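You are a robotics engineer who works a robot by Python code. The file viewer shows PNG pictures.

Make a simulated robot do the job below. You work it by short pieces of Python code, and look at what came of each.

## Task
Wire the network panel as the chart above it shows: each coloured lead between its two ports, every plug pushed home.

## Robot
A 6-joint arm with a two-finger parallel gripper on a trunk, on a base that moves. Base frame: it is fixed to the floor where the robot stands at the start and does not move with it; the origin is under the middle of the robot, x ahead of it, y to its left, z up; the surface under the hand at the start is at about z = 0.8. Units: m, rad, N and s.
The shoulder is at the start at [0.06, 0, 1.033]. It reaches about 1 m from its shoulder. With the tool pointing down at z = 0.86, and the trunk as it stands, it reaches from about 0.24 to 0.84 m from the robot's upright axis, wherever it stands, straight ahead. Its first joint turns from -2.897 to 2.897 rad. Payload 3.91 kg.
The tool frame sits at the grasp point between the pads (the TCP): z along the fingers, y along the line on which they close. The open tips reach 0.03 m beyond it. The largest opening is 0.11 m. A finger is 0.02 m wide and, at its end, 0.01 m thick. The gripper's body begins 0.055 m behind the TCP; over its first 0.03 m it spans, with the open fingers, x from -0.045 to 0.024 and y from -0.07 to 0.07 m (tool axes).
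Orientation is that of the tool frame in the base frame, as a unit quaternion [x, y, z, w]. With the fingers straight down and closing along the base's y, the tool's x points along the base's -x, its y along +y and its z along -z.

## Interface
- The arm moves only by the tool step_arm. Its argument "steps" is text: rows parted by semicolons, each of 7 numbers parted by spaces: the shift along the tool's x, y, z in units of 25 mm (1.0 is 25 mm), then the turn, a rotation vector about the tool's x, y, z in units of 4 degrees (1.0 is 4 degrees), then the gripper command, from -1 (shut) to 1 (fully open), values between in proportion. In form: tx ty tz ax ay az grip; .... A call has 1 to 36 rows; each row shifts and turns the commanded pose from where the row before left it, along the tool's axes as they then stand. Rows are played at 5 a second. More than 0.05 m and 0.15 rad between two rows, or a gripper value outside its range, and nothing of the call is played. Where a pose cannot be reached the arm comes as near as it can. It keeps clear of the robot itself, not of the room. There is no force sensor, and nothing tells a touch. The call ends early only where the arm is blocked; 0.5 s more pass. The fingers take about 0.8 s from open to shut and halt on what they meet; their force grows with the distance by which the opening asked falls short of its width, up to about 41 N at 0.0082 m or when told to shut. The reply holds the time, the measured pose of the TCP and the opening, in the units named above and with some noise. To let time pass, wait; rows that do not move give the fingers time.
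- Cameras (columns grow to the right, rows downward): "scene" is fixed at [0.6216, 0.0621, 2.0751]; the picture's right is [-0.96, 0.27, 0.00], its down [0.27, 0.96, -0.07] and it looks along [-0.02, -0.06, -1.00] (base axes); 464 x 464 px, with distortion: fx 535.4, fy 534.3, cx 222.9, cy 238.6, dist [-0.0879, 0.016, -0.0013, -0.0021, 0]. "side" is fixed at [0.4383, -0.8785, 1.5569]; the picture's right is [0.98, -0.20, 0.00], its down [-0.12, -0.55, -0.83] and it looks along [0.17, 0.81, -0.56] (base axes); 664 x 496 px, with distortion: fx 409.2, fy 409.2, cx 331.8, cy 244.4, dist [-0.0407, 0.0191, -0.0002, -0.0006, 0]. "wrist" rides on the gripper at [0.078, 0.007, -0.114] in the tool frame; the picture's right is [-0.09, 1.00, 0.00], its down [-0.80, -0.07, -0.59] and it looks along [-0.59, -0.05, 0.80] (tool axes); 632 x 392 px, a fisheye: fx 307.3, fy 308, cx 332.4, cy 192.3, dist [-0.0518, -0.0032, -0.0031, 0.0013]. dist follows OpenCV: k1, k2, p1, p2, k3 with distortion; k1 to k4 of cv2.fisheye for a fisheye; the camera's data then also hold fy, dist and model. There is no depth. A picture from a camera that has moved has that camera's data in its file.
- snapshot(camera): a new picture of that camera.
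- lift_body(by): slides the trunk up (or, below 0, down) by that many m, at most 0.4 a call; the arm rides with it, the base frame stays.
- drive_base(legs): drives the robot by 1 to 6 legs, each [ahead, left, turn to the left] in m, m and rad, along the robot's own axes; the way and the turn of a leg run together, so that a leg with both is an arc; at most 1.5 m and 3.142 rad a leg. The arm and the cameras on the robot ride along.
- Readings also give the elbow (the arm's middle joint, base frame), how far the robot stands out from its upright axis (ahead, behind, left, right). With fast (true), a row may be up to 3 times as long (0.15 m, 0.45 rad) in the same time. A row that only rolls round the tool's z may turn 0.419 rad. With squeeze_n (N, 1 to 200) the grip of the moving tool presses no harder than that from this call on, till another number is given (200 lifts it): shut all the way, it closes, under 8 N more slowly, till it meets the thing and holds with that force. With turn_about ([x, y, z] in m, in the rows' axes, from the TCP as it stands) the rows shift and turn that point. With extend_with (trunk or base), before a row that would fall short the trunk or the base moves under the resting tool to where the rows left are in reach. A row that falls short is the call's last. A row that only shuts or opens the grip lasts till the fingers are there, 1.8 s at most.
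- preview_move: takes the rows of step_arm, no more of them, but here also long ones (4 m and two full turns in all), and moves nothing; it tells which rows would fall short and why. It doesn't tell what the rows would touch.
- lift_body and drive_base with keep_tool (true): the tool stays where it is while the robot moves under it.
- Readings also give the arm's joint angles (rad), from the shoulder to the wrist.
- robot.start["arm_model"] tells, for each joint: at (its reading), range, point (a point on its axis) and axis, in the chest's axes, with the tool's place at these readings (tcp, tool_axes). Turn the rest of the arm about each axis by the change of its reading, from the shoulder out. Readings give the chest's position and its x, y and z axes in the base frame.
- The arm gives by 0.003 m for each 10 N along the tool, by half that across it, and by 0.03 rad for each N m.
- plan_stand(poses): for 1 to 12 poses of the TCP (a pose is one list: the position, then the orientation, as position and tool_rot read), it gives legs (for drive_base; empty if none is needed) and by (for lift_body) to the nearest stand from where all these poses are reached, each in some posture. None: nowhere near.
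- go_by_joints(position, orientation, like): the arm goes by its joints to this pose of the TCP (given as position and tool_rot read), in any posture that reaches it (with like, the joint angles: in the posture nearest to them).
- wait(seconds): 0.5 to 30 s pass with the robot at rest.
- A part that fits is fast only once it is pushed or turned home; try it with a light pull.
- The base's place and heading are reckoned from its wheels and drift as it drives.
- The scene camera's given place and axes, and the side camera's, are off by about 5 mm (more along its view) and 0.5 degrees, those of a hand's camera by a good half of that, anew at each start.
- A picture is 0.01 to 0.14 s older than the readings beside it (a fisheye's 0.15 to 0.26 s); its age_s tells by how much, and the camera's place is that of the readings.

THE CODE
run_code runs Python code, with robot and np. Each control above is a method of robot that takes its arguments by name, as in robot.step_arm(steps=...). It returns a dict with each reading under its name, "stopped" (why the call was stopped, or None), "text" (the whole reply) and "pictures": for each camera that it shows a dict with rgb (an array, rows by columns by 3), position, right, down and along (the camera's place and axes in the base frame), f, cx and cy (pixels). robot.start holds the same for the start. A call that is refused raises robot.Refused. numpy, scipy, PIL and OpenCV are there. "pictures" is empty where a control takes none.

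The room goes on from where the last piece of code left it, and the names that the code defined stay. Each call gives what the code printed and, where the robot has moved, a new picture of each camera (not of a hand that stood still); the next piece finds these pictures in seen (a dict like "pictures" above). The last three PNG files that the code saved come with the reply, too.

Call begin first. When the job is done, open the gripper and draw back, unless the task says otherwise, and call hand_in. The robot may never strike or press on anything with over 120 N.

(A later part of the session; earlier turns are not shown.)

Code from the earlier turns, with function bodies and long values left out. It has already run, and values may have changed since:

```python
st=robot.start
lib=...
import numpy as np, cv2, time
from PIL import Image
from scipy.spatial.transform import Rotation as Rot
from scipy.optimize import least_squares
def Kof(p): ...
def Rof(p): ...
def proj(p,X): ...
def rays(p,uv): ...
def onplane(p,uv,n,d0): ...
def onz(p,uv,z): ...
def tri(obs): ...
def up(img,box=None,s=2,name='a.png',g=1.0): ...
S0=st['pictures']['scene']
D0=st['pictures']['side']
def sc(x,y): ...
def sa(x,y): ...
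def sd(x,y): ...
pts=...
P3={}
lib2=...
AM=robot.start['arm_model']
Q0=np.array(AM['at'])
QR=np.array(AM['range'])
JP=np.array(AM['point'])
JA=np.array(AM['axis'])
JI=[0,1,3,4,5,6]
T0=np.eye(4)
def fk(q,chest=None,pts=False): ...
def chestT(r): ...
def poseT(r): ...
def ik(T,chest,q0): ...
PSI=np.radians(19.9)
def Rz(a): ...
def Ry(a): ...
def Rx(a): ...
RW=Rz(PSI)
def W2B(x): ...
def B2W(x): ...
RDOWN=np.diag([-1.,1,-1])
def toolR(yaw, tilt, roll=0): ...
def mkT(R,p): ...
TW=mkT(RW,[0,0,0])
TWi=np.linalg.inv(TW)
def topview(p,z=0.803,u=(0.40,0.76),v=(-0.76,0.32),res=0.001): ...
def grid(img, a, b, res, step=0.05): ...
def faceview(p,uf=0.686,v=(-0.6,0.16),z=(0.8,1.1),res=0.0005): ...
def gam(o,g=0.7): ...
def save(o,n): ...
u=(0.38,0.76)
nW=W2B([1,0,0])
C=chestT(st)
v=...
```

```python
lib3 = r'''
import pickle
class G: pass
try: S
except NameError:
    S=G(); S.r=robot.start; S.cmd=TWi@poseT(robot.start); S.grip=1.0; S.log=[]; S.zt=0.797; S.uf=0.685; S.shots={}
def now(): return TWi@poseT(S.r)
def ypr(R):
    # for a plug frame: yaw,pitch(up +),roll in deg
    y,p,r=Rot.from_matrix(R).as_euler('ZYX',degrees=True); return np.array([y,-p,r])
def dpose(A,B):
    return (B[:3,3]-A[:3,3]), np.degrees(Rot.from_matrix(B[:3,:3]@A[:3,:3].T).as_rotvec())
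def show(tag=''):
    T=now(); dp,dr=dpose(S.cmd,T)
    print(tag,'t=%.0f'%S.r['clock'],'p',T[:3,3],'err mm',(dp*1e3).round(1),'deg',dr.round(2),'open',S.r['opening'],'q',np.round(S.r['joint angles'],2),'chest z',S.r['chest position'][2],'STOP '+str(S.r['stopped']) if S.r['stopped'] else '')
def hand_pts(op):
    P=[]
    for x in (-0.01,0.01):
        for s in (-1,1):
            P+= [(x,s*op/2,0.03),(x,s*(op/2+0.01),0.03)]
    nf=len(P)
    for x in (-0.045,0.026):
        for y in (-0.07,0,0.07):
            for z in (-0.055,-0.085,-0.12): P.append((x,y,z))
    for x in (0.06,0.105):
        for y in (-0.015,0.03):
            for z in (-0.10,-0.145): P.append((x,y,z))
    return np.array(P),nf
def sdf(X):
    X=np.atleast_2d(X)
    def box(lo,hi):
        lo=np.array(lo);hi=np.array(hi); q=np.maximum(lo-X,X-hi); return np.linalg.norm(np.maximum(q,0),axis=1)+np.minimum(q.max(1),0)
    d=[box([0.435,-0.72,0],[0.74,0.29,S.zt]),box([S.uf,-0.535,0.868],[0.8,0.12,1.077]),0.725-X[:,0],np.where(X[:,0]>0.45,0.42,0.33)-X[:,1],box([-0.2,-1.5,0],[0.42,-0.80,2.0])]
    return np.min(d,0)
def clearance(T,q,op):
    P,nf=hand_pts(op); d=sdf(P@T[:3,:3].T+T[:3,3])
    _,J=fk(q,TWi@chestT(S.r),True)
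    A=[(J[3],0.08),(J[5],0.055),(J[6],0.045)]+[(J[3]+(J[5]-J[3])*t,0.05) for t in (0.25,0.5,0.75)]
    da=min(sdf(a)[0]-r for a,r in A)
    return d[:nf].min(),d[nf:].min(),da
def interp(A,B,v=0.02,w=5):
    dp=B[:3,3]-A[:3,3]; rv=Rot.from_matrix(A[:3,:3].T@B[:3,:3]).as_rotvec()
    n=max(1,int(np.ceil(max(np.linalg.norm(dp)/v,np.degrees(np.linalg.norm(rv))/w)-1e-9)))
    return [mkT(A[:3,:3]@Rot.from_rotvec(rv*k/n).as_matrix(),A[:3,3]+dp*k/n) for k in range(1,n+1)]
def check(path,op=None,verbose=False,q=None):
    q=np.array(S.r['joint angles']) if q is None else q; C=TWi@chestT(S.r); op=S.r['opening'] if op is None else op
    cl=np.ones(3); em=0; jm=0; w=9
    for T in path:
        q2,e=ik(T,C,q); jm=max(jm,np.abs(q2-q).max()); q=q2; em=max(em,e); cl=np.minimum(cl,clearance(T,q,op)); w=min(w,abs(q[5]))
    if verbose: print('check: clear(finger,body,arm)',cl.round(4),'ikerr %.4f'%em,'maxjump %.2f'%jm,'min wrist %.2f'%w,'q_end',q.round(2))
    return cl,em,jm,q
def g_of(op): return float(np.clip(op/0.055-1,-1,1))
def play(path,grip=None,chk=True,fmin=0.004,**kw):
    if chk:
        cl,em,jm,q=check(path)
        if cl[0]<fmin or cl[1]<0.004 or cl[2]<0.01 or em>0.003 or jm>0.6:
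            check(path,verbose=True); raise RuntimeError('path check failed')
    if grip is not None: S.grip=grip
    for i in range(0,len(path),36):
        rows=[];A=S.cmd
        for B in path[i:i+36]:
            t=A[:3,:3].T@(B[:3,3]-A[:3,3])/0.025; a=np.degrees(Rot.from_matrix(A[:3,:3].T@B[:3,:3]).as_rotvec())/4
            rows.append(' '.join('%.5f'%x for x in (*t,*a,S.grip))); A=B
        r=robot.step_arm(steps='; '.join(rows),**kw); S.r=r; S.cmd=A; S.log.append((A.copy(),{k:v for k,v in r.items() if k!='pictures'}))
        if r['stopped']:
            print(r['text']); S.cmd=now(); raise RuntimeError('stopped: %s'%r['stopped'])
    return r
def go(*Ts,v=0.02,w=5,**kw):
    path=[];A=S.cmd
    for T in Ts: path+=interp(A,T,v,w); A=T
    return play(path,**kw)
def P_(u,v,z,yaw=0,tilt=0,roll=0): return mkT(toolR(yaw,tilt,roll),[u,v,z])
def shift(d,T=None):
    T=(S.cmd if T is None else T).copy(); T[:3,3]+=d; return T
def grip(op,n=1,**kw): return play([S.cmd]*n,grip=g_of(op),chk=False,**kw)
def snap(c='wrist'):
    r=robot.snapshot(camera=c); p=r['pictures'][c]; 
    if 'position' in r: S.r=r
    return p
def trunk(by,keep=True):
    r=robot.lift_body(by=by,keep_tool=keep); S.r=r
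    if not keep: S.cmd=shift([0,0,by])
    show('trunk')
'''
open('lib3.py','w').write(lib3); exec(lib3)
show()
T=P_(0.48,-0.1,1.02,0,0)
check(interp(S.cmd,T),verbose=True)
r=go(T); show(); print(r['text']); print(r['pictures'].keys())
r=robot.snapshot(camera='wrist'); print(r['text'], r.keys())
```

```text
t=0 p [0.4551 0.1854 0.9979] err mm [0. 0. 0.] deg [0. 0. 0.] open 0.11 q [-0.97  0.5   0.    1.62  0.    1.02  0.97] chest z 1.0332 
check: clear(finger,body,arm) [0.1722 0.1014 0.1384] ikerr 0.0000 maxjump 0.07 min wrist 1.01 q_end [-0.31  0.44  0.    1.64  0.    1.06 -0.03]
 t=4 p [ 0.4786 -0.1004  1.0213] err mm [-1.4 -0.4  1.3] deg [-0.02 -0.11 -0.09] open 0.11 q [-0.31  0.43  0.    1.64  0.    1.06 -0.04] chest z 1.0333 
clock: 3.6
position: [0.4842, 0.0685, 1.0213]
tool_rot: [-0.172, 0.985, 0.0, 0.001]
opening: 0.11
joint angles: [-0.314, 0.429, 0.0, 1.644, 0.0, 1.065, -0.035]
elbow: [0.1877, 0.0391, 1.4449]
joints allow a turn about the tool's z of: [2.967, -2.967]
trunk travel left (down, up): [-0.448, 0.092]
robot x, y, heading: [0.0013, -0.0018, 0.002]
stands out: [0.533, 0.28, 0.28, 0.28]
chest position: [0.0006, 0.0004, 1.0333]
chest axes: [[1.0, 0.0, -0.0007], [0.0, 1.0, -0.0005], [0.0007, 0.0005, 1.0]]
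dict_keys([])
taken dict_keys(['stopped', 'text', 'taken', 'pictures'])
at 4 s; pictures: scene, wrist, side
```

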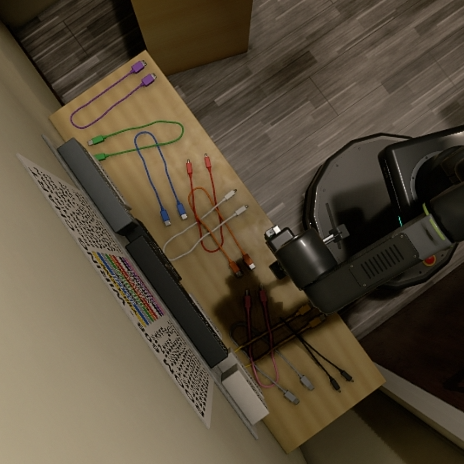

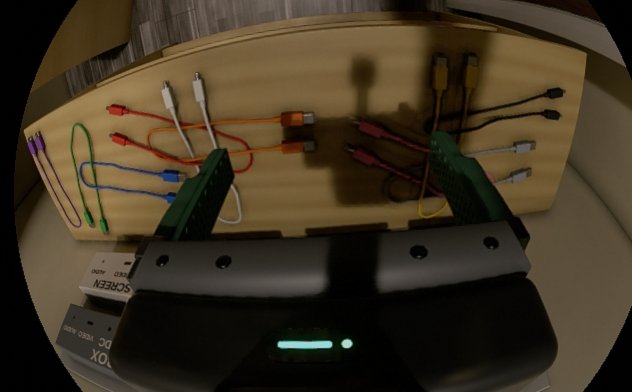

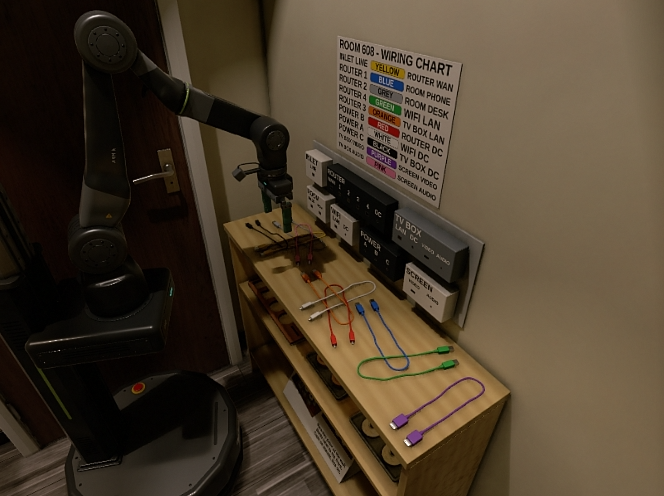

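```python
trunk(-0.2)
for i in range(5):
    r=robot.wait(seconds=0.5); S.r=r; p=snap(); print(r['position'],r['tool_rot'],r['joint angles'],r['chest position'],p['position'],p['along'])
T=P_(0.56,-0.2,1.0,0,45)
check(interp(S.cmd,T),verbose=True)
go(T); show()
p=snap(); up(p['rgb'][::-1,::-1],None,2,'a.png',0.7)
```

```text
trunk t=7 p [ 0.4801 -0.0996  1.024 ] err mm [0.1 0.4 4. ] deg [ 0.09 -0.13 -0.2 ] open 0.11 q [-0.31  0.26  0.    1.26  0.    1.61 -0.03] chest z 0.8341 
[0.4843, 0.0702, 1.0232] [-0.171, 0.985, 0.001, 0.001] [-0.314, 0.262, 0.0, 1.267, 0.003, 1.611, -0.033] [0.0004, 0.0011, 0.8342] [0.4082 0.0487 1.1368] [ 0.576   0.1536 -0.8029]
[0.4843, 0.0702, 1.023] [-0.171, 0.985, 0.001, 0.001] [-0.314, 0.262, 0.0, 1.267, 0.003, 1.611, -0.033] [0.0004, 0.0011, 0.8342] [0.4082 0.0487 1.1367] [ 0.576   0.1535 -0.803 ]
[0.4843, 0.0702, 1.023] [-0.171, 0.985, 0.001, 0.001] [-0.314, 0.262, 0.0, 1.267, 0.003, 1.611, -0.033] [0.0004, 0.0011, 0.8342] [0.4082 0.0487 1.1367] [ 0.576   0.1536 -0.8029]
[0.4843, 0.0702, 1.023] [-0.171, 0.985, 0.001, 0.001] [-0.314, 0.262, 0.0, 1.267, 0.003, 1.609, -0.033] [0.0004, 0.0011, 0.8342] [0.4082 0.0487 1.1366] [ 0.576   0.1536 -0.8029]
[0.4843, 0.0702, 1.023] [-0.171, 0.985, 0.001, 0.001] [-0.314, 0.262, 0.0, 1.267, 0.003, 1.609, -0.033] [0.0004, 0.0011, 0.8342] [0.4082 0.0487 1.1366] [ 0.576   0.1535 -0.8029]
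check: clear(finger,body,arm) [0.0967 0.1321 0.1761] ikerr 0.0000 maxjump 0.10 min wrist 0.70 q_end [-0.04  0.23  0.    1.48  0.34  0.7  -0.49]
 t=13 p [ 0.5588 -0.1983  0.9994] err mm [-1.2  1.7 -0.6] deg [ 0.2  -0.15  0.01] open 0.11 q [-0.04  0.22  0.    1.48  0.34  0.7  -0.49] chest z 0.8342
at 13 s; pictures: scene, wrist, side, a.png
```

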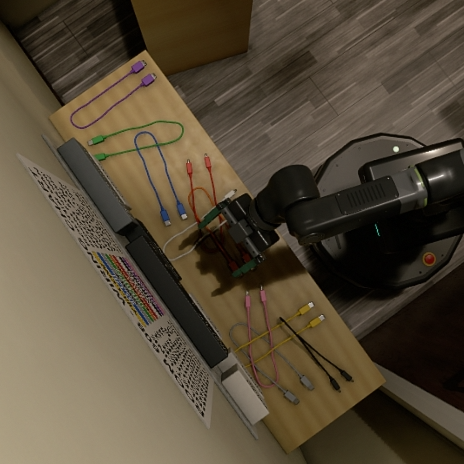

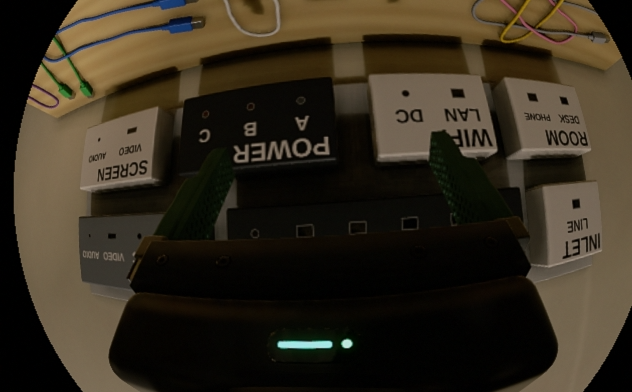

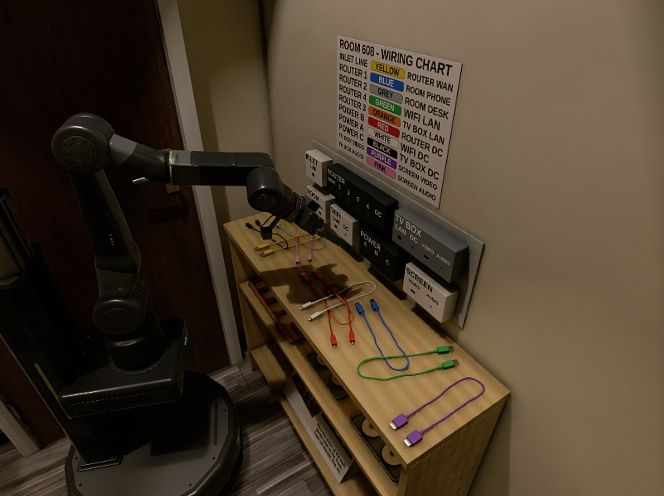

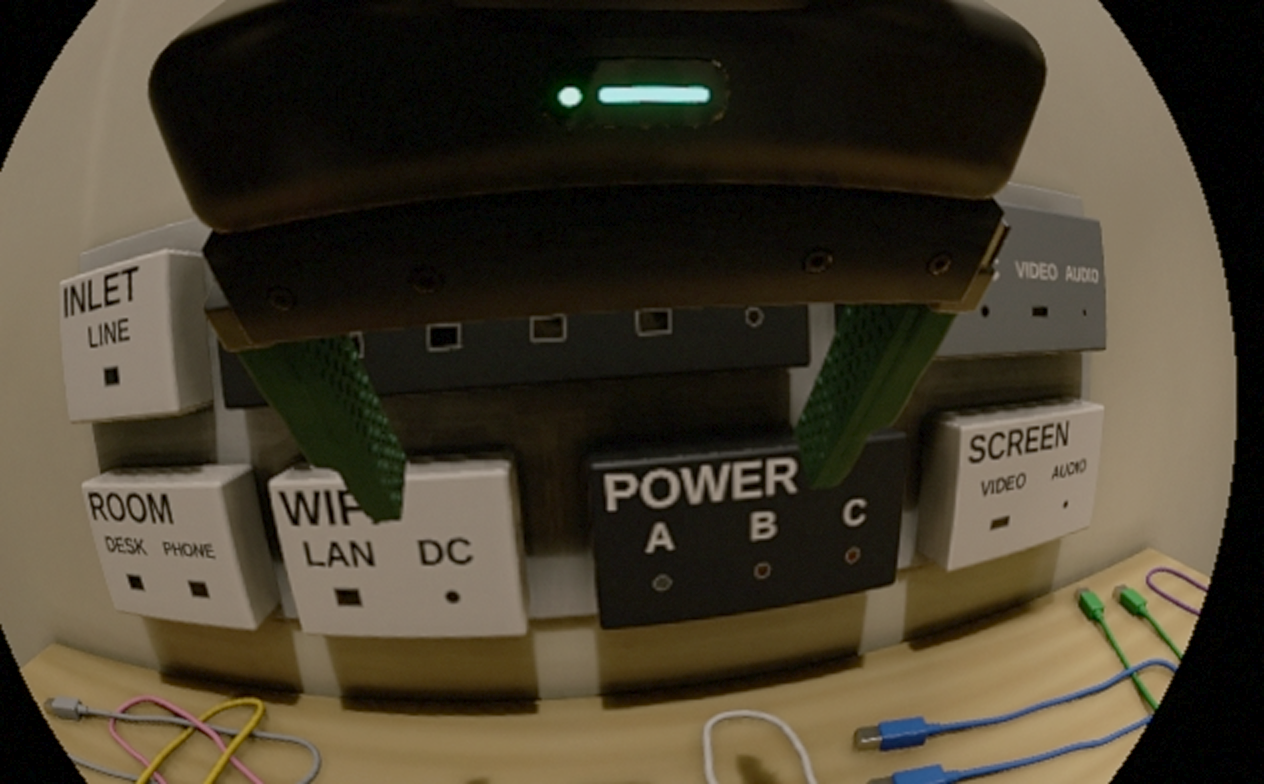

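```python
def shot(n=1,wait=0.5):
    if wait: S.r=robot.wait(seconds=wait)
    ps=[snap() for i in range(n)]
    p=dict(ps[-1]); 
    if n>1: p['rgb']=np.clip(np.mean([q['rgb'].astype(np.float32) for q in ps],0)+0.5,0,255).astype(np.uint8)
    p['r']={k:v for k,v in S.r.items() if k!='pictures'}; p['cmd']=S.cmd.copy()
    return p
CAL=[]
poses=[]
for v in (-0.48,-0.36,-0.24,-0.12,0.0,0.08): poses.append(P_(0.62,v,1.06,0,40))
for v in (0.08,0.0,-0.12,-0.24,-0.36,-0.48): poses.append(P_(0.62,v,0.94,0,40))
A=S.cmd;path=[]
for T in poses: path+=interp(A,T);A=T
check(path,verbose=True)
for T in poses:
    go(T); CAL.append(shot(3)); show()
save(np.vstack([np.hstack([gam(CAL[i*2+j]['rgb'][::-1,::-1]) for j in range(2)]) for i in range(3)]),'a.png')
save(np.vstack([np.hstack([gam(CAL[6+i*2+j]['rgb'][::-1,::-1]) for j in range(2)]) for i in range(3)]),'b.png')
```

```text
check: clear(finger,body,arm) [0.0381 0.0659 0.1068] ikerr 0.0000 maxjump 0.10 min wrist 0.54 q_end [ 0.38  0.78  0.    0.78  0.5   1.08 -0.85]
 t=17 p [ 0.6207 -0.4774  1.0647] err mm [0.7 2.6 4.7] deg [ 0.17 -0.28  0.03] open 0.11 q [ 0.38  0.75  0.    0.49  0.46  1.35 -0.7 ] chest z 0.8348 
 t=20 p [ 0.6191 -0.3608  1.0637] err mm [-0.9 -0.8  3.7] deg [ 0.17 -0.28  0.03] open 0.11 q [ 0.21  0.54  0.    0.85  0.39  1.16 -0.61] chest z 0.8348 
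 t=22 p [ 0.6187 -0.2389  1.061 ] err mm [-1.3  1.1  1. ] deg [ 0.17 -0.28  0.03] open 0.11 q [-0.    0.38  0.    1.1   0.26  1.   -0.41] chest z 0.8352 
 t=25 p [ 0.6218 -0.1188  1.0617] err mm [1.8 1.2 1.7] deg [ 0.07 -0.27 -0.01] open 0.11 q [-0.27  0.29  0.    1.24  0.07  0.9  -0.1 ] chest z 0.8352 
 t=27 p [0.6203 0.0016 1.0632] err mm [0.3 1.6 3.2] deg [ 0.05 -0.37 -0.01] open 0.11 q [-0.55  0.27  0.    1.31 -0.17  0.87  0.26] chest z 0.8351 
 t=29 p [0.6182 0.0809 1.0657] err mm [-1.8  0.9  5.7] deg [ 0.07 -0.27 -0.01] open 0.11 q [-0.72  0.3   0.    1.3  -0.3   0.9   0.48] chest z 0.8351 
 t=31 p [0.6188 0.0808 0.9435] err mm [-1.2  0.8  3.5] deg [ 0.07 -0.27 -0.01] open 0.11 q [-0.71  0.37  0.    1.57 -0.44  0.57  0.66] chest z 0.835 
 t=33 p [ 0.6188 -0.0004  0.9441] err mm [-1.2 -0.4  4.1] deg [ 0.09 -0.16 -0.  ] open 0.11 q [-0.54  0.34  0.    1.58 -0.24  0.54  0.35] chest z 0.8351 
 t=35 p [ 0.619  -0.1204  0.9431] err mm [-1.  -0.4  3.1] deg [ 0.07 -0.27 -0.01] open 0.11 q [-0.26  0.36  0.    1.49  0.1   0.59 -0.14] chest z 0.8351 
 t=38 p [ 0.6203 -0.2387  0.9436] err mm [0.3 1.3 3.6] deg [ 0.15 -0.17  0.14] open 0.11 q [-0.    0.44  0.    1.33  0.34  0.72 -0.52] chest z 0.8351 
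 t=40 p [ 0.6191 -0.3596  0.9419] err mm [-0.9  0.4  1.9] deg [ 0.15 -0.39  0.02] open 0.11 q [ 0.22  0.58  0.    1.1   0.46  0.88 -0.75] chest z 0.8343 
 t=42 p [ 0.6195 -0.4803  0.9422] err mm [-0.5 -0.3  2.2] deg [ 0.02 -0.52 -0.  ] open 0.11 q [ 0.38  0.77  0.    0.79  0.52  1.08 -0.86] chest z 0.8343
at 42 s; pictures: scene, wrist, side, a.png, b.png
```

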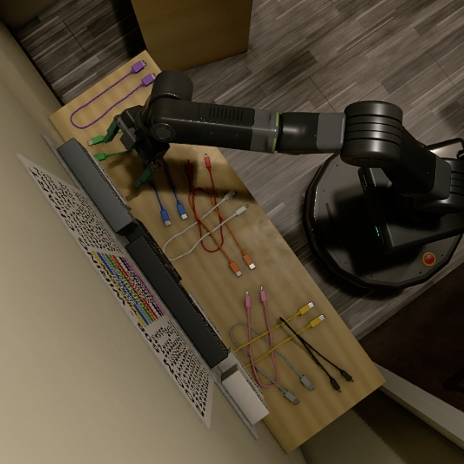

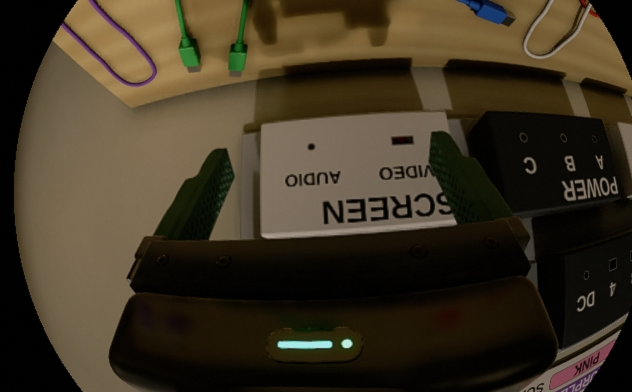

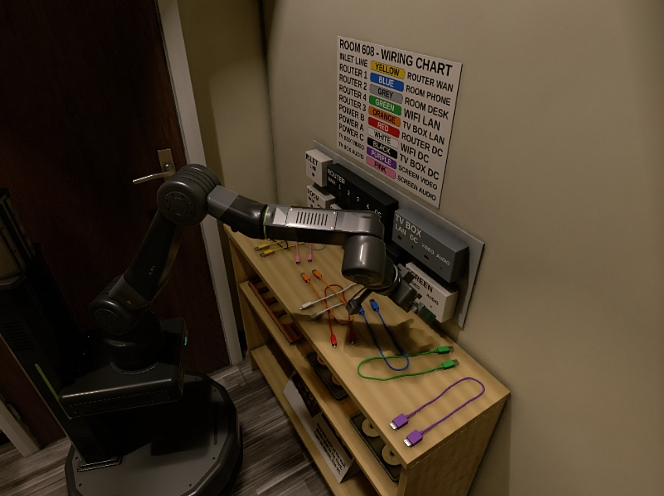

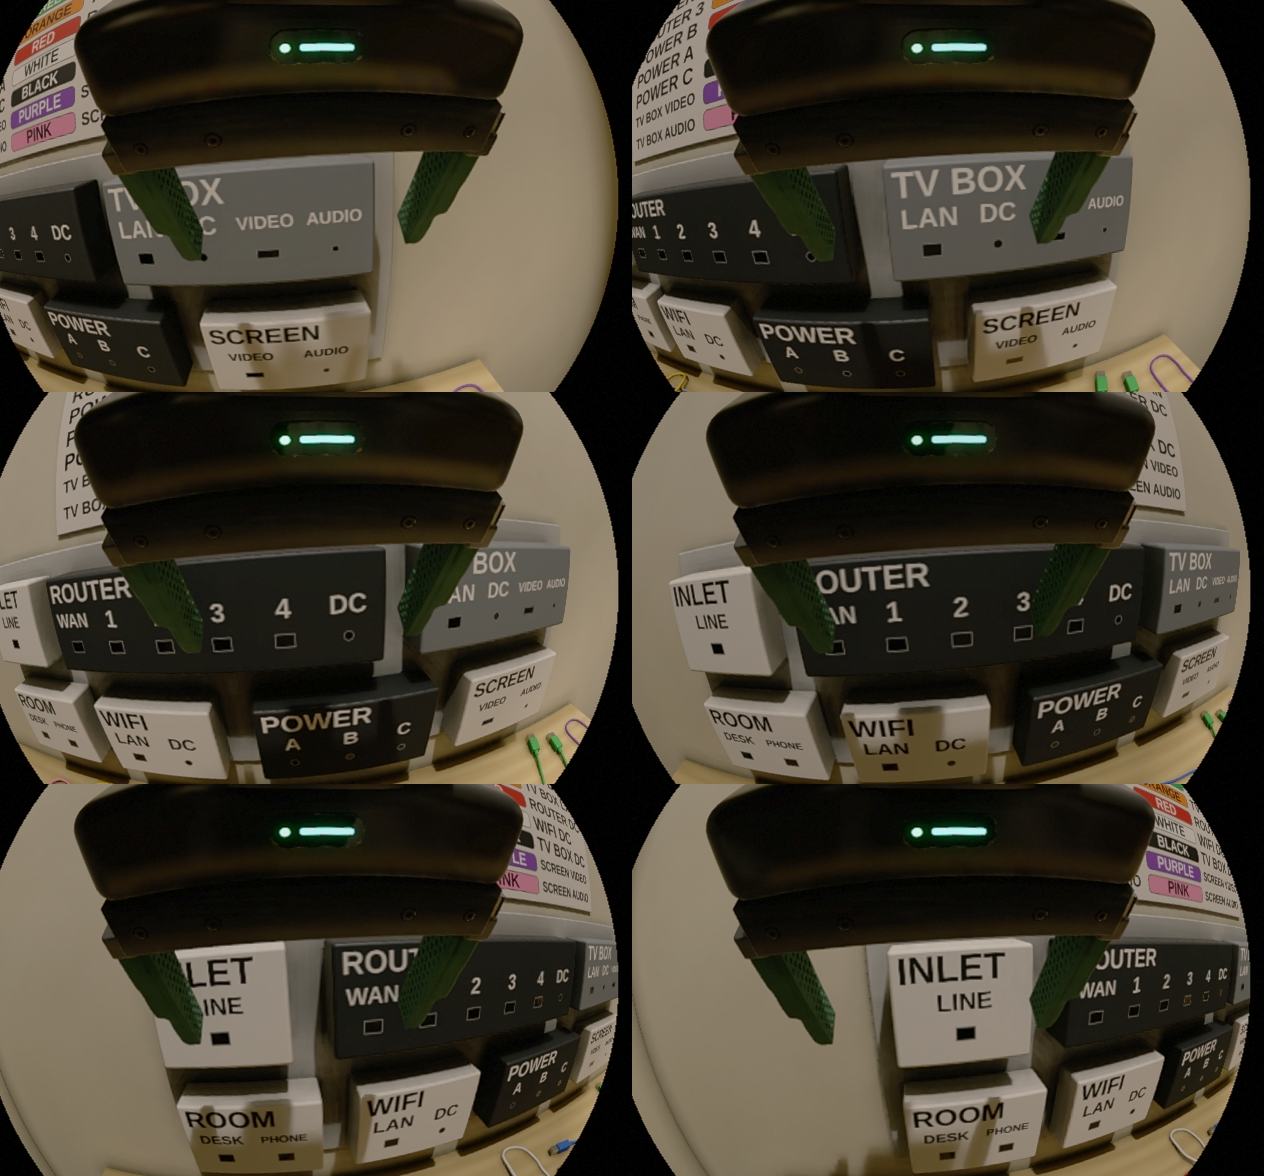

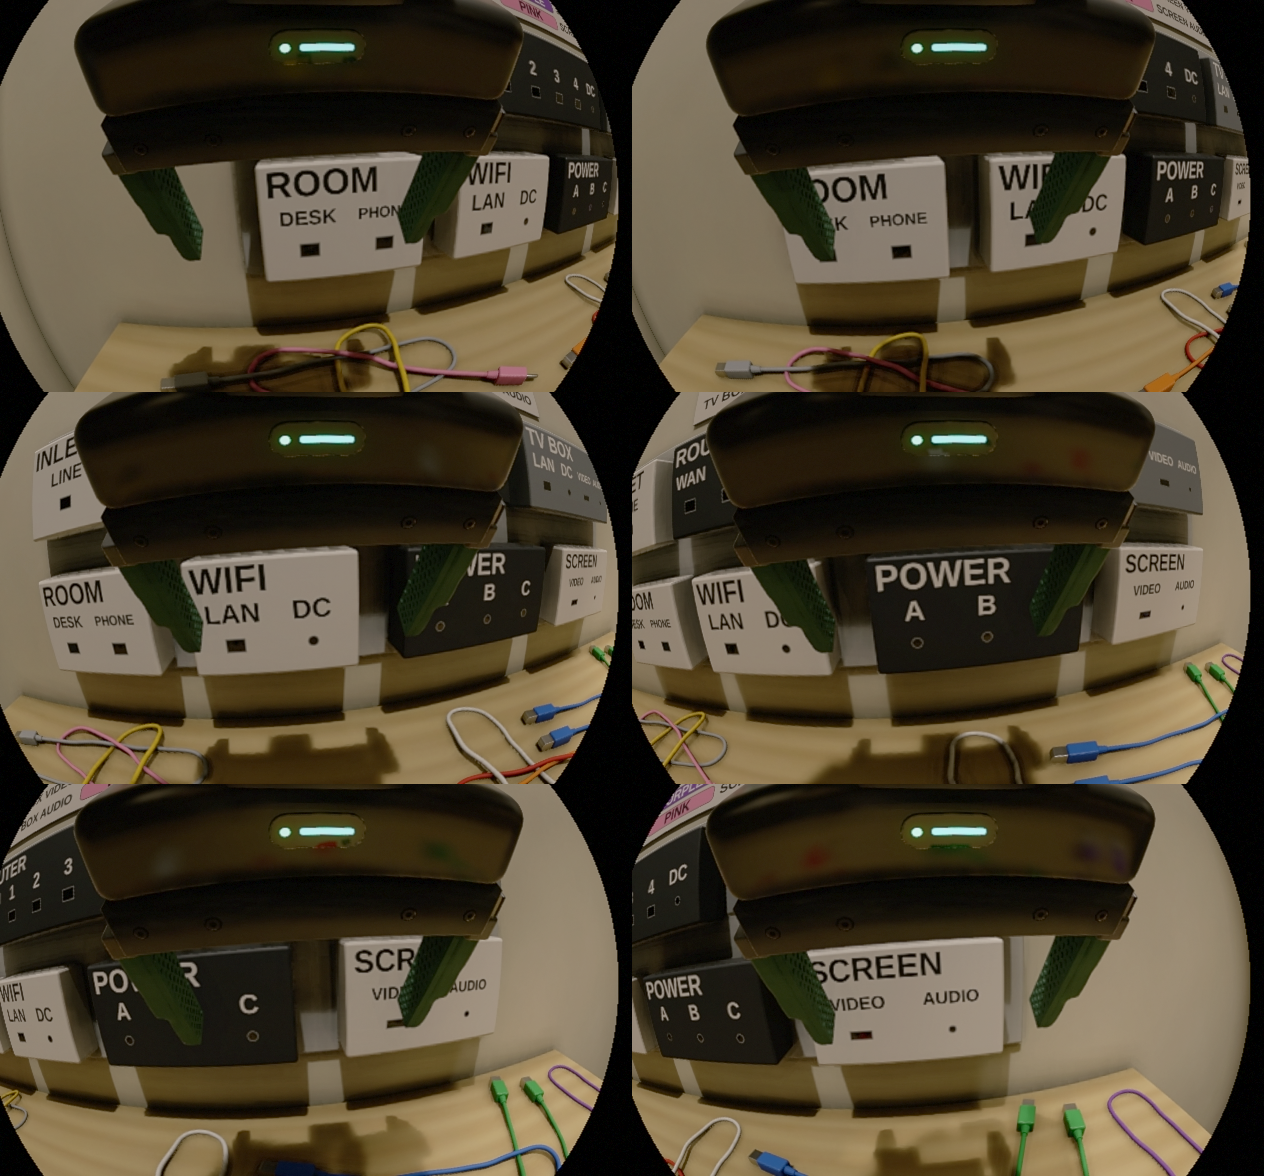

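```python
poses=[P_(0.60,-0.40,0.97,-25,40),P_(0.60,-0.30,0.97,-25,55,25),P_(0.58,-0.30,1.0,0,55,-35),P_(0.60,-0.30,1.03,25,50,0),P_(0.60,-0.2,1.03,0,65,0),P_(0.58,-0.15,1.0,0,55,45),
 P_(0.60,-0.1,0.96,0,20,0),P_(0.60,-0.05,0.96,30,35,0),P_(0.60,-0.05,1.03,-25,45,0),P_(0.55,-0.1,1.10,0,45,0),P_(0.53,-0.3,1.08,0,45,0)]
A=S.cmd;path=[]
for T in poses: path+=interp(A,T);A=T
check(path,verbose=True)
for T in poses:
    go(T); CAL.append(shot(3)); show()
pickle.dump(CAL,open('cal.pk','wb'))
save(np.vstack([np.hstack([gam(CAL[min(12+i*3+j,len(CAL)-1)]['rgb'][::-1,::-1]) for j in range(3)]) for i in range(4)]),'a.png')
# nominal camera-in-tool
Xs=[np.linalg.inv(poseT(p['r']))@mkT(Rof(p),p['position']) for p in CAL]
XN=mkT(Rot.from_matrix([x[:3,:3] for x in Xs]).mean().as_matrix(),np.mean([x[:3,3] for x in Xs],0))
print(XN, np.std([x[:3,3] for x in Xs],0))
```

```text
check: clear(finger,body,arm) [0.0206 0.0454 0.0866] ikerr 0.0000 maxjump 0.30 min wrist 0.23 q_end [ 0.22  0.25  0.    1.21  0.46  1.03 -0.67]
 t=44 p [ 0.6031 -0.4008  0.9712] err mm [ 3.1 -0.8  1.2] deg [-0.02 -0.41  0.03] open 0.11 q [ 0.18  0.55  0.    1.15  0.09  0.75 -0.14] chest z 0.8344 
 t=46 p [ 0.5984 -0.2996  0.9733] err mm [-1.6  0.4  3.3] deg [-0.06  0.    0.15] open 0.11 q [ 0.    0.38  0.    1.57 -0.3   0.24  0.77] chest z 0.8344 
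 t=50 p [ 0.5786 -0.2986  1.0027] err mm [-1.4  1.4  2.7] deg [ 0.38  0.   -0.07] open 0.11 q [ 0.21  0.35  0.    1.33  0.73  0.71 -1.54] chest z 0.8344 
 t=52 p [ 0.5995 -0.3008  1.0327] err mm [-0.5 -0.8  2.7] deg [ 0.18 -0.01  0.37] open 0.11 q [ 0.28  0.5   0.    1.    0.79  1.24 -1.18] chest z 0.8344 
 t=55 p [ 0.5978 -0.198   1.0326] err mm [-2.2  2.   2.6] deg [ 0.23 -0.1  -0.36] open 0.11 q [ 0.    0.23  0.    1.48  0.8   0.44 -0.9 ] chest z 0.8346 
 t=58 p [ 0.5794 -0.1492  1.0031] err mm [-0.6  0.8  3.1] deg [-0.04 -0.04  0.08] open 0.11 q [-0.16  0.2   0.    1.58  0.37  0.44  0.34] chest z 0.8346 
 t=62 p [ 0.5995 -0.0981  0.9619] err mm [-0.5  1.9  1.9] deg [ 0.5  -0.33  0.2 ] open 0.11 q [-0.32  0.4   0.    1.29  0.02  1.1  -0.04] chest z 0.8346 
 t=64 p [ 0.5994 -0.049   0.9638] err mm [-0.6  1.   3.8] deg [ 0.1  -0.31  0.25] open 0.11 q [-0.28  0.34  0.    1.37  0.41  0.94 -0.75] chest z 0.8346 
 t=67 p [ 0.5995 -0.0476  1.0318] err mm [-0.5  2.4  1.8] deg [ 0.09 -0.28 -0.16] open 0.11 q [-0.55  0.25  0.    1.53 -0.64  0.79  0.98] chest z 0.8346 
 t=69 p [ 0.5467 -0.099   1.1048] err mm [-3.3  1.   4.8] deg [ 0.16 -0.29 -0.23] open 0.11 q [-0.3   0.08  0.    1.4   0.04  0.87 -0.05] chest z 0.8346 
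 t=73 p [ 0.527  -0.3005  1.0829] err mm [-3.  -0.5  2.9] deg [ 0.16 -0.29 -0.23] open 0.11 q [ 0.23  0.25  0.    1.2   0.47  1.03 -0.68] chest z 0.8346 
[[-0.0875 -0.8007 -0.5926  0.0778]
 [ 0.9962 -0.0708 -0.0513  0.007 ]
 [-0.0009 -0.5948  0.8038 -0.1142]
 [ 0.      0.      0.      1.    ]] [0.0009 0.0009 0.0008]
at 73 s; pictures: scene, wrist, side, a.png
```

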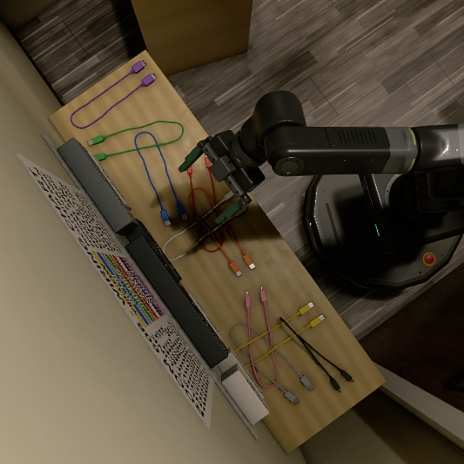

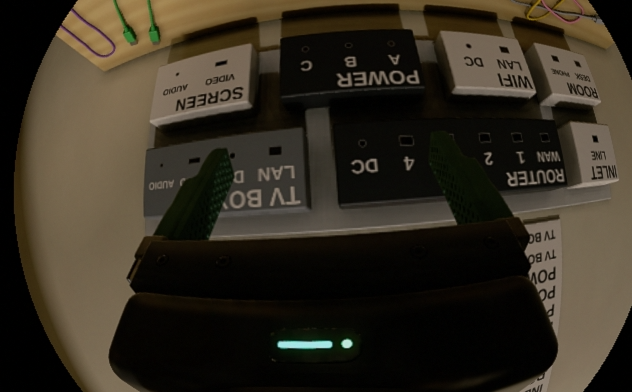

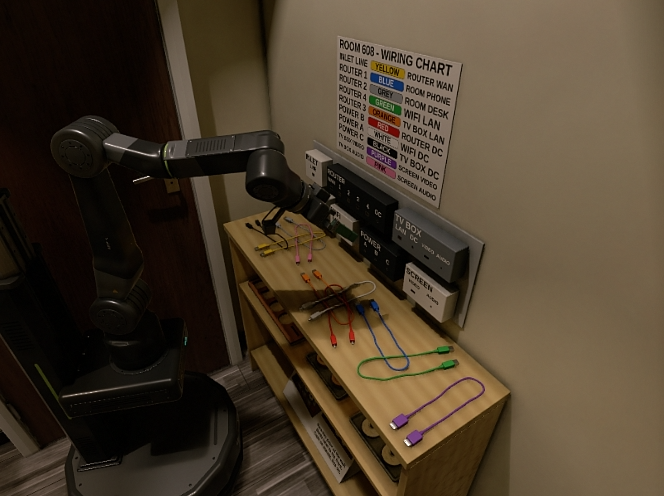

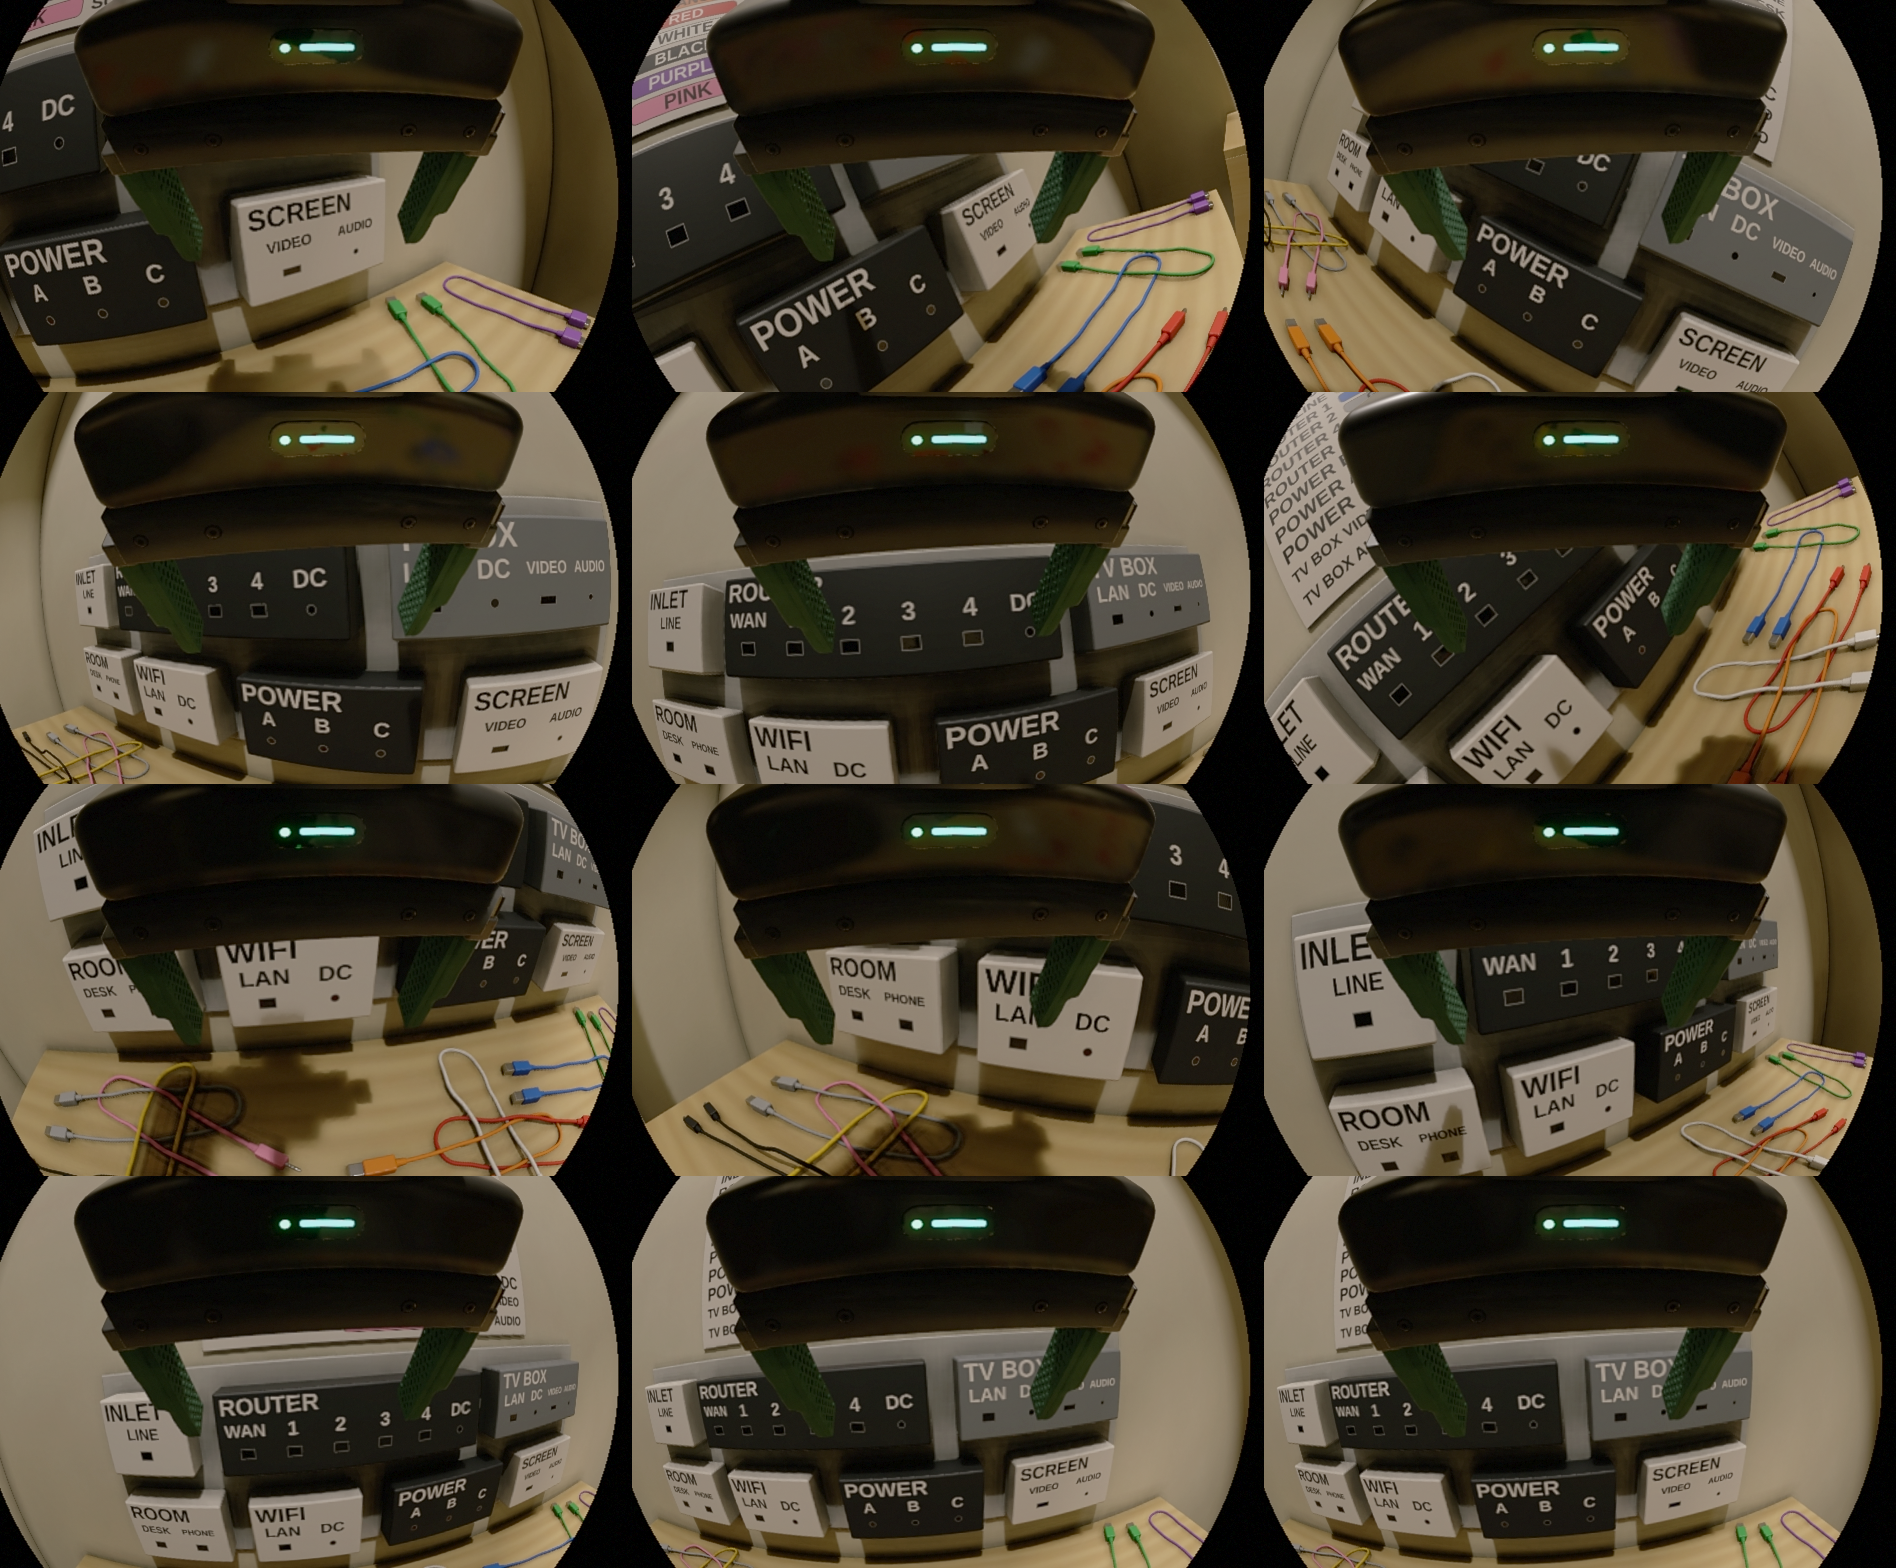

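```python
lib4 = r'''
def handmask(op=0.11):
    m=np.full((392,632),255,np.uint8)
    poly=np.array([(100,392),(104,335),(126,290),(124,270),(142,232),(300,228),(500,212),(526,216),(534,280),(552,310),(564,350),(560,392)])
    cv2.fillPoly(m,[poly],0)
    if op>0.1:
        cv2.fillPoly(m,[np.array([(148,240),(180,178),(207,145),(230,143),(239,180),(214,245)])],0)
        cv2.fillPoly(m,[np.array([(426,128),(450,126),(486,160),(520,220),(456,232),(425,165)])],0)
    yy,xx=np.mgrid[:392,:632]; m[np.hypot(xx-332.4,yy-192.3)>305]=0
    m[:3]=0;m[-3:]=0
    return m
HM=handmask()
def camW(p,D=None):
    # camera dict in wall frame, with hand-eye correction D (4x4 on the right)
    T=TWi@mkT(Rof(p),p['position'])
    if D is not None: T=T@D
    return withT(p,T)
def withT(p,T):
    q=dict(p); q['position']=T[:3,3].copy(); q['right'],q['down'],q['along']=T[:3,0].copy(),T[:3,1].copy(),T[:3,2].copy(); q['T']=T; return q
def rect(c,o,ex,ey,nx,ny,img=None,interp=cv2.INTER_CUBIC):
    # sample picture on plane: pixel (i,j) -> o+ex*(i-(nx-1)/2)+ey*(j-(ny-1)/2)
    I,J=np.meshgrid(np.arange(nx)-(nx-1)/2,np.arange(ny)-(ny-1)/2)
    X=np.array(o)+I.reshape(-1,1)*np.array(ex)+J.reshape(-1,1)*np.array(ey); m=proj(c,X).astype(np.float32).reshape(ny,nx,2)
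    return cv2.remap(c['rgb'] if img is None else img,m[...,0],m[...,1],interp)
def frect(c,v,z,w,h,res=0.00025,img=None,uf=None,interp=cv2.INTER_CUBIC):
    return rect(c,[S.uf if uf is None else uf,v,z],[0,-res,0],[0,0,-res],int(round(w/res))+1,int(round(h/res))+1,img,interp)
'''
open('lib4.py','w').write(lib4); exec(lib4)
def mosaic(cams,res=0.0004):
    acc=0;ws=0
    for c in cams:
        im=frect(c,-0.205,0.972,0.68,0.23,res).astype(np.float32); m=frect(c,-0.205,0.972,0.68,0.23,res,img=HM,interp=cv2.INTER_NEAREST)>0
        ny,nx=m.shape; V,Z=np.meshgrid(-0.205-(np.arange(nx)-(nx-1)/2)*res,0.972-(np.arange(ny)-(ny-1)/2)*res)
        du=S.uf-c['position'][0]; d=np.sqrt(du**2+(V-c['position'][1])**2+(Z-c['position'][2])**2)
        w=m*(du/d**3/25)**6
        acc=acc+im*w[...,None]; ws=ws+w
    return (acc/(ws[...,None]+1e-20)).clip(0,255).astype(np.uint8)
cams=[camW(p) for p in CAL]
M=mosaic(cams); save(grid(gam(M),(0.972-.115,0.972+.115),(-0.205-.34,-0.205+.34),0.0004,0.02),'a.png')
im=CAL[0]['rgb'].copy(); im[HM==0]=im[HM==0]//2+np.array([60,0,0],np.uint8); up(im,None,2,'b.png',0.7)
```

```text
at 73 s; pictures: a.png, b.png
```

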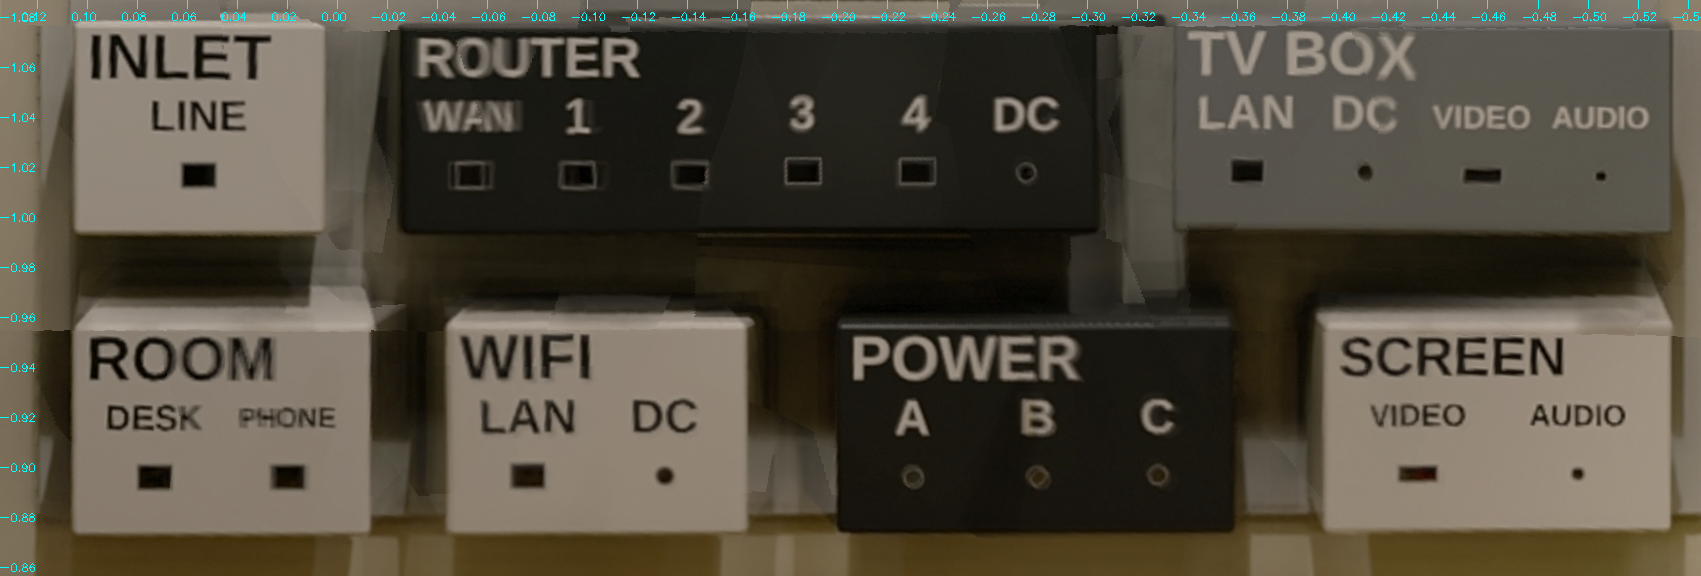

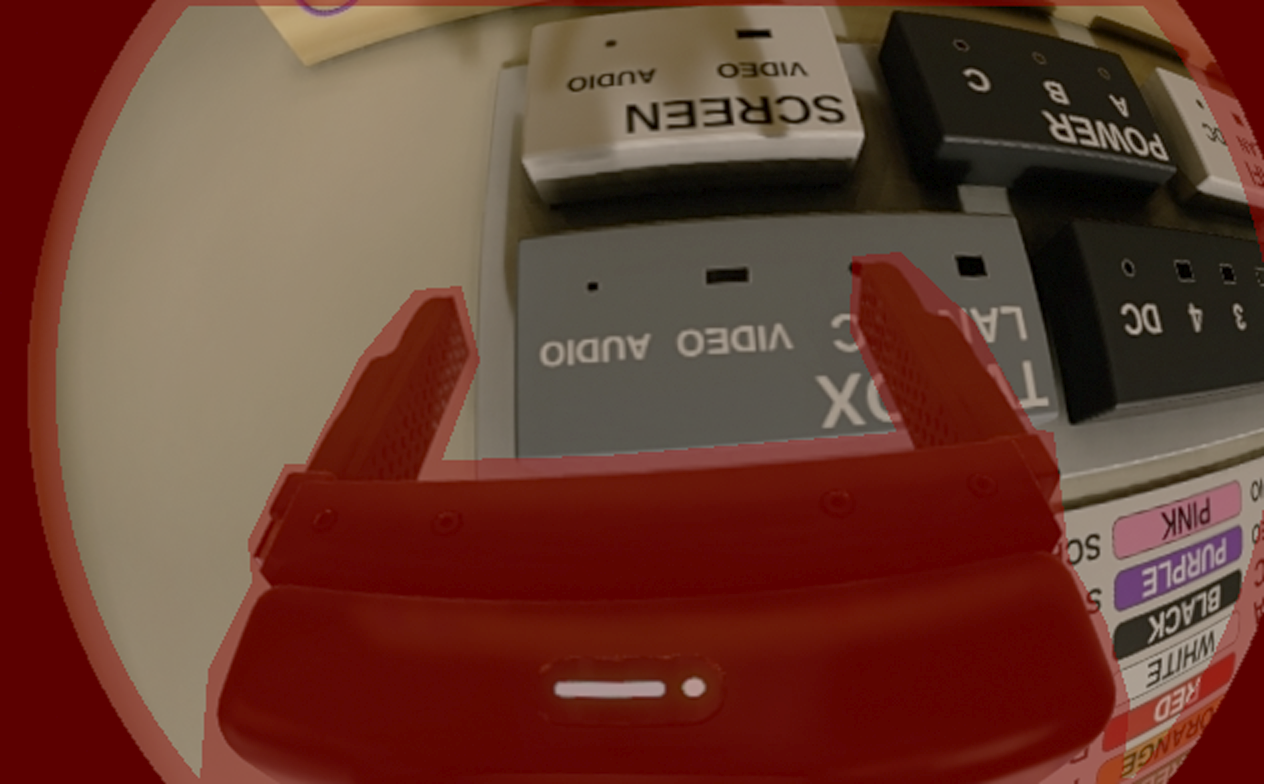

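```python
def mp(x,y): return (0.135-x*0.0004, 1.087-y*0.0004)
PORT0={'INLET':mp(198,175),'WAN':mp(470,175),'R1':mp(579,175),'R2':mp(689,175),'R3':mp(803,171),'R4':mp(917,171),'RDC':mp(1026,172),'TLAN':mp(1247,171),'TDC':mp(1365,172),'TVID':mp(1482,175),'TAUD':mp(1601,176),
'DESK':mp(154,477),'PHONE':mp(288,477),'WLAN':mp(528,476),'WDC':mp(665,476),'PA':mp(913,477),'PB':mp(1038,477),'PC':mp(1158,475),'SVID':mp(1417,474),'SAUD':mp(1578,473)}
FE=[]  # name,v,z,w,h
for k,(v,z) in PORT0.items():
    FE.append([k,v,z,0.021,0.016]); FE.append([k+'_l',v,z+0.0232,0.026,0.017])
for i,(x,y) in enumerate([(130,58),(225,58),(470,58),(590,58),(1230,55),(1360,55),(130,358),(230,358),(500,358),(560,358),(895,358),(1030,358),(1385,357),(1510,357)]):
    FE.append(['t%d'%i,*mp(x,y),0.026,0.019])
lib5=r'''
def gray(a): return cv2.cvtColor(a,cv2.COLOR_RGB2GRAY).astype(np.float32)
def subpk(r):
    _,mx,_,(x,y)=cv2.minMaxLoc(r)
    if x==0 or y==0 or x==r.shape[1]-1 or y==r.shape[0]-1: return None
    dx=0.5*(r[y,x-1]-r[y,x+1])/(r[y,x-1]-2*r[y,x]+r[y,x+1]-1e-12); dy=0.5*(r[y-1,x]-r[y+1,x])/(r[y-1,x]-2*r[y,x]+r[y+1,x]-1e-12)
    return x+dx-(r.shape[1]-1)/2,y+dy-(r.shape[0]-1)/2,mx
def visible(c,v,z,w,h,mask):
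    X=[[S.uf,v+a*w/2,z+b*h/2] for a in (-1,-.5,0,.5,1) for b in (-1,0,1)]; m=proj(c,X).round().astype(int)
    if (m[:,0]<0).any() or (m[:,0]>631).any() or (m[:,1]<0).any() or (m[:,1]>391).any(): return 0
    if not (mask[m[:,1],m[:,0]]>0).all(): return 0
    du=S.uf-c['position'][0]; d=np.linalg.norm(np.array([S.uf,v,z])-c['position'])
    if du/d<0.6 or d>0.42: return 0
    return du/d**3/25
RES=0.00025
def track(c,FE,TP,mask,sr=0.006,thr=0.85):
    out=[]
    for j,(k,v,z,w,h) in enumerate(FE):
        if TP[j] is None or not visible(c,v,z,w,h,mask): continue
        n=int(round(sr/RES)); t=TP[j]
        im=gray(rect(c,[S.uf,v,z],[0,-RES,0],[0,0,-RES],t.shape[1]+2*n,t.shape[0]+2*n))
        s=subpk(cv2.matchTemplate(im,t,cv2.TM_CCOEFF_NORMED))
        if s is None or s[2]<thr: continue
        out.append((j,proj(c,[S.uf,v-s[0]*RES,z-s[1]*RES])[0],s[2]))
    return out
def dT(x): return mkT(Rot.from_rotvec(x[3:6]).as_matrix(),x[:3])
def vecT(T): return np.r_[T[:3,3],Rot.from_matrix(T[:3,:3]).as_rotvec()]
'''
open('lib5.py','w').write(lib5); exec(lib5)
def templates(cams,avg=False):
    TP=[]
    for k,v,z,w,h in FE:
        sc_=np.array([visible(c,v,z,w,h,HM) for c in cams])
        if sc_.max()==0: TP.append(None); continue
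        idx=[i for i in np.argsort(-sc_)[:(4 if avg else 1)] if sc_[i]>0.6*sc_.max()]
        ts=[gray(frect(cams[i],v,z,w,h,RES)) for i in idx]
        TP.append(np.mean([(t-t.mean())/t.std() for t in ts],0).astype(np.float32))
    return TP
TP=templates(cams)
OB=[track(c,FE,TP,HM,0.008) for c in cams]; print([len(o) for o in OB])
def pose_src(p,src):
    if src=='cam': return TWi@mkT(Rof(p),p['position'])
    if src=='tcp': return TWi@poseT(p['r'])@XN
    if src=='fk': return TWi@fk(p['r']['joint angles'],chestT(p['r']))@XN
    if src=='cmd': return p['cmd']@XN
def BA(src):
    Ts=[pose_src(p,src) for p in CAL]; nf=len(FE); F0=np.array([f[1:3] for f in FE])
    def pts(x):
        F=F0+x[9:].reshape(-1,2); return np.c_[S.uf+x[6]+x[7]*(F[:,0]+0.2)+x[8]*(F[:,1]-0.96),F]
    def f(x):
        X=pts(x);D=dT(x[:6]); r=[]
        for p,T,o in zip(CAL,Ts,OB):
            r.append((proj(withT(p,T@D),X[[a[0] for a in o]])-np.array([a[1] for a in o])).ravel())
        return np.r_[np.concatenate(r),x[9:]*1.0]
    s=least_squares(f,np.zeros(9+2*nf),loss='soft_l1',f_scale=1.0,x_scale=0.001)
    print(src,'rms px',np.sqrt(np.mean(s.fun[:-2*nf]**2)),'D mm',s.x[:3]*1e3,'deg',np.degrees(s.x[3:6]),'plane',s.x[6]*1e3,np.degrees(s.x[7:9]))
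    return s,pts(s.x)
RS={src:BA(src) for src in ('cam','tcp','fk','cmd')}
```

```text
[18, 28, 29, 28, 16, 18, 11, 6, 19, 19, 9, 15, 17, 12, 20, 25, 35, 13, 10, 12, 16, 34, 31]
cam rms px 0.6498862338698442 D mm [ 1.3674 -1.4388 -1.4942] deg [-0.1896  0.424  -0.0785] plane -3.6320266999975446 [-0.3223 -0.0939]
tcp rms px 0.6339511856837975 D mm [-0.6562 -2.8023 -1.2773] deg [-0.149   0.445  -0.0921] plane -4.303972287052136 [-0.2806 -0.2167]
fk rms px 0.6083863751864159 D mm [ 0.98   -1.4972 -2.1028] deg [-0.0632  0.2469 -0.0681] plane -4.871170722927467 [-0.1354 -0.1518]
cmd rms px 1.02794788941592 D mm [ 0.9535 -0.9061 -2.0121] deg [-0.2588  0.1734 -0.1156] plane -4.389663256161478 [-0.0667 -0.1864]
at 73 s; pictures: none, as the robot has not moved
```

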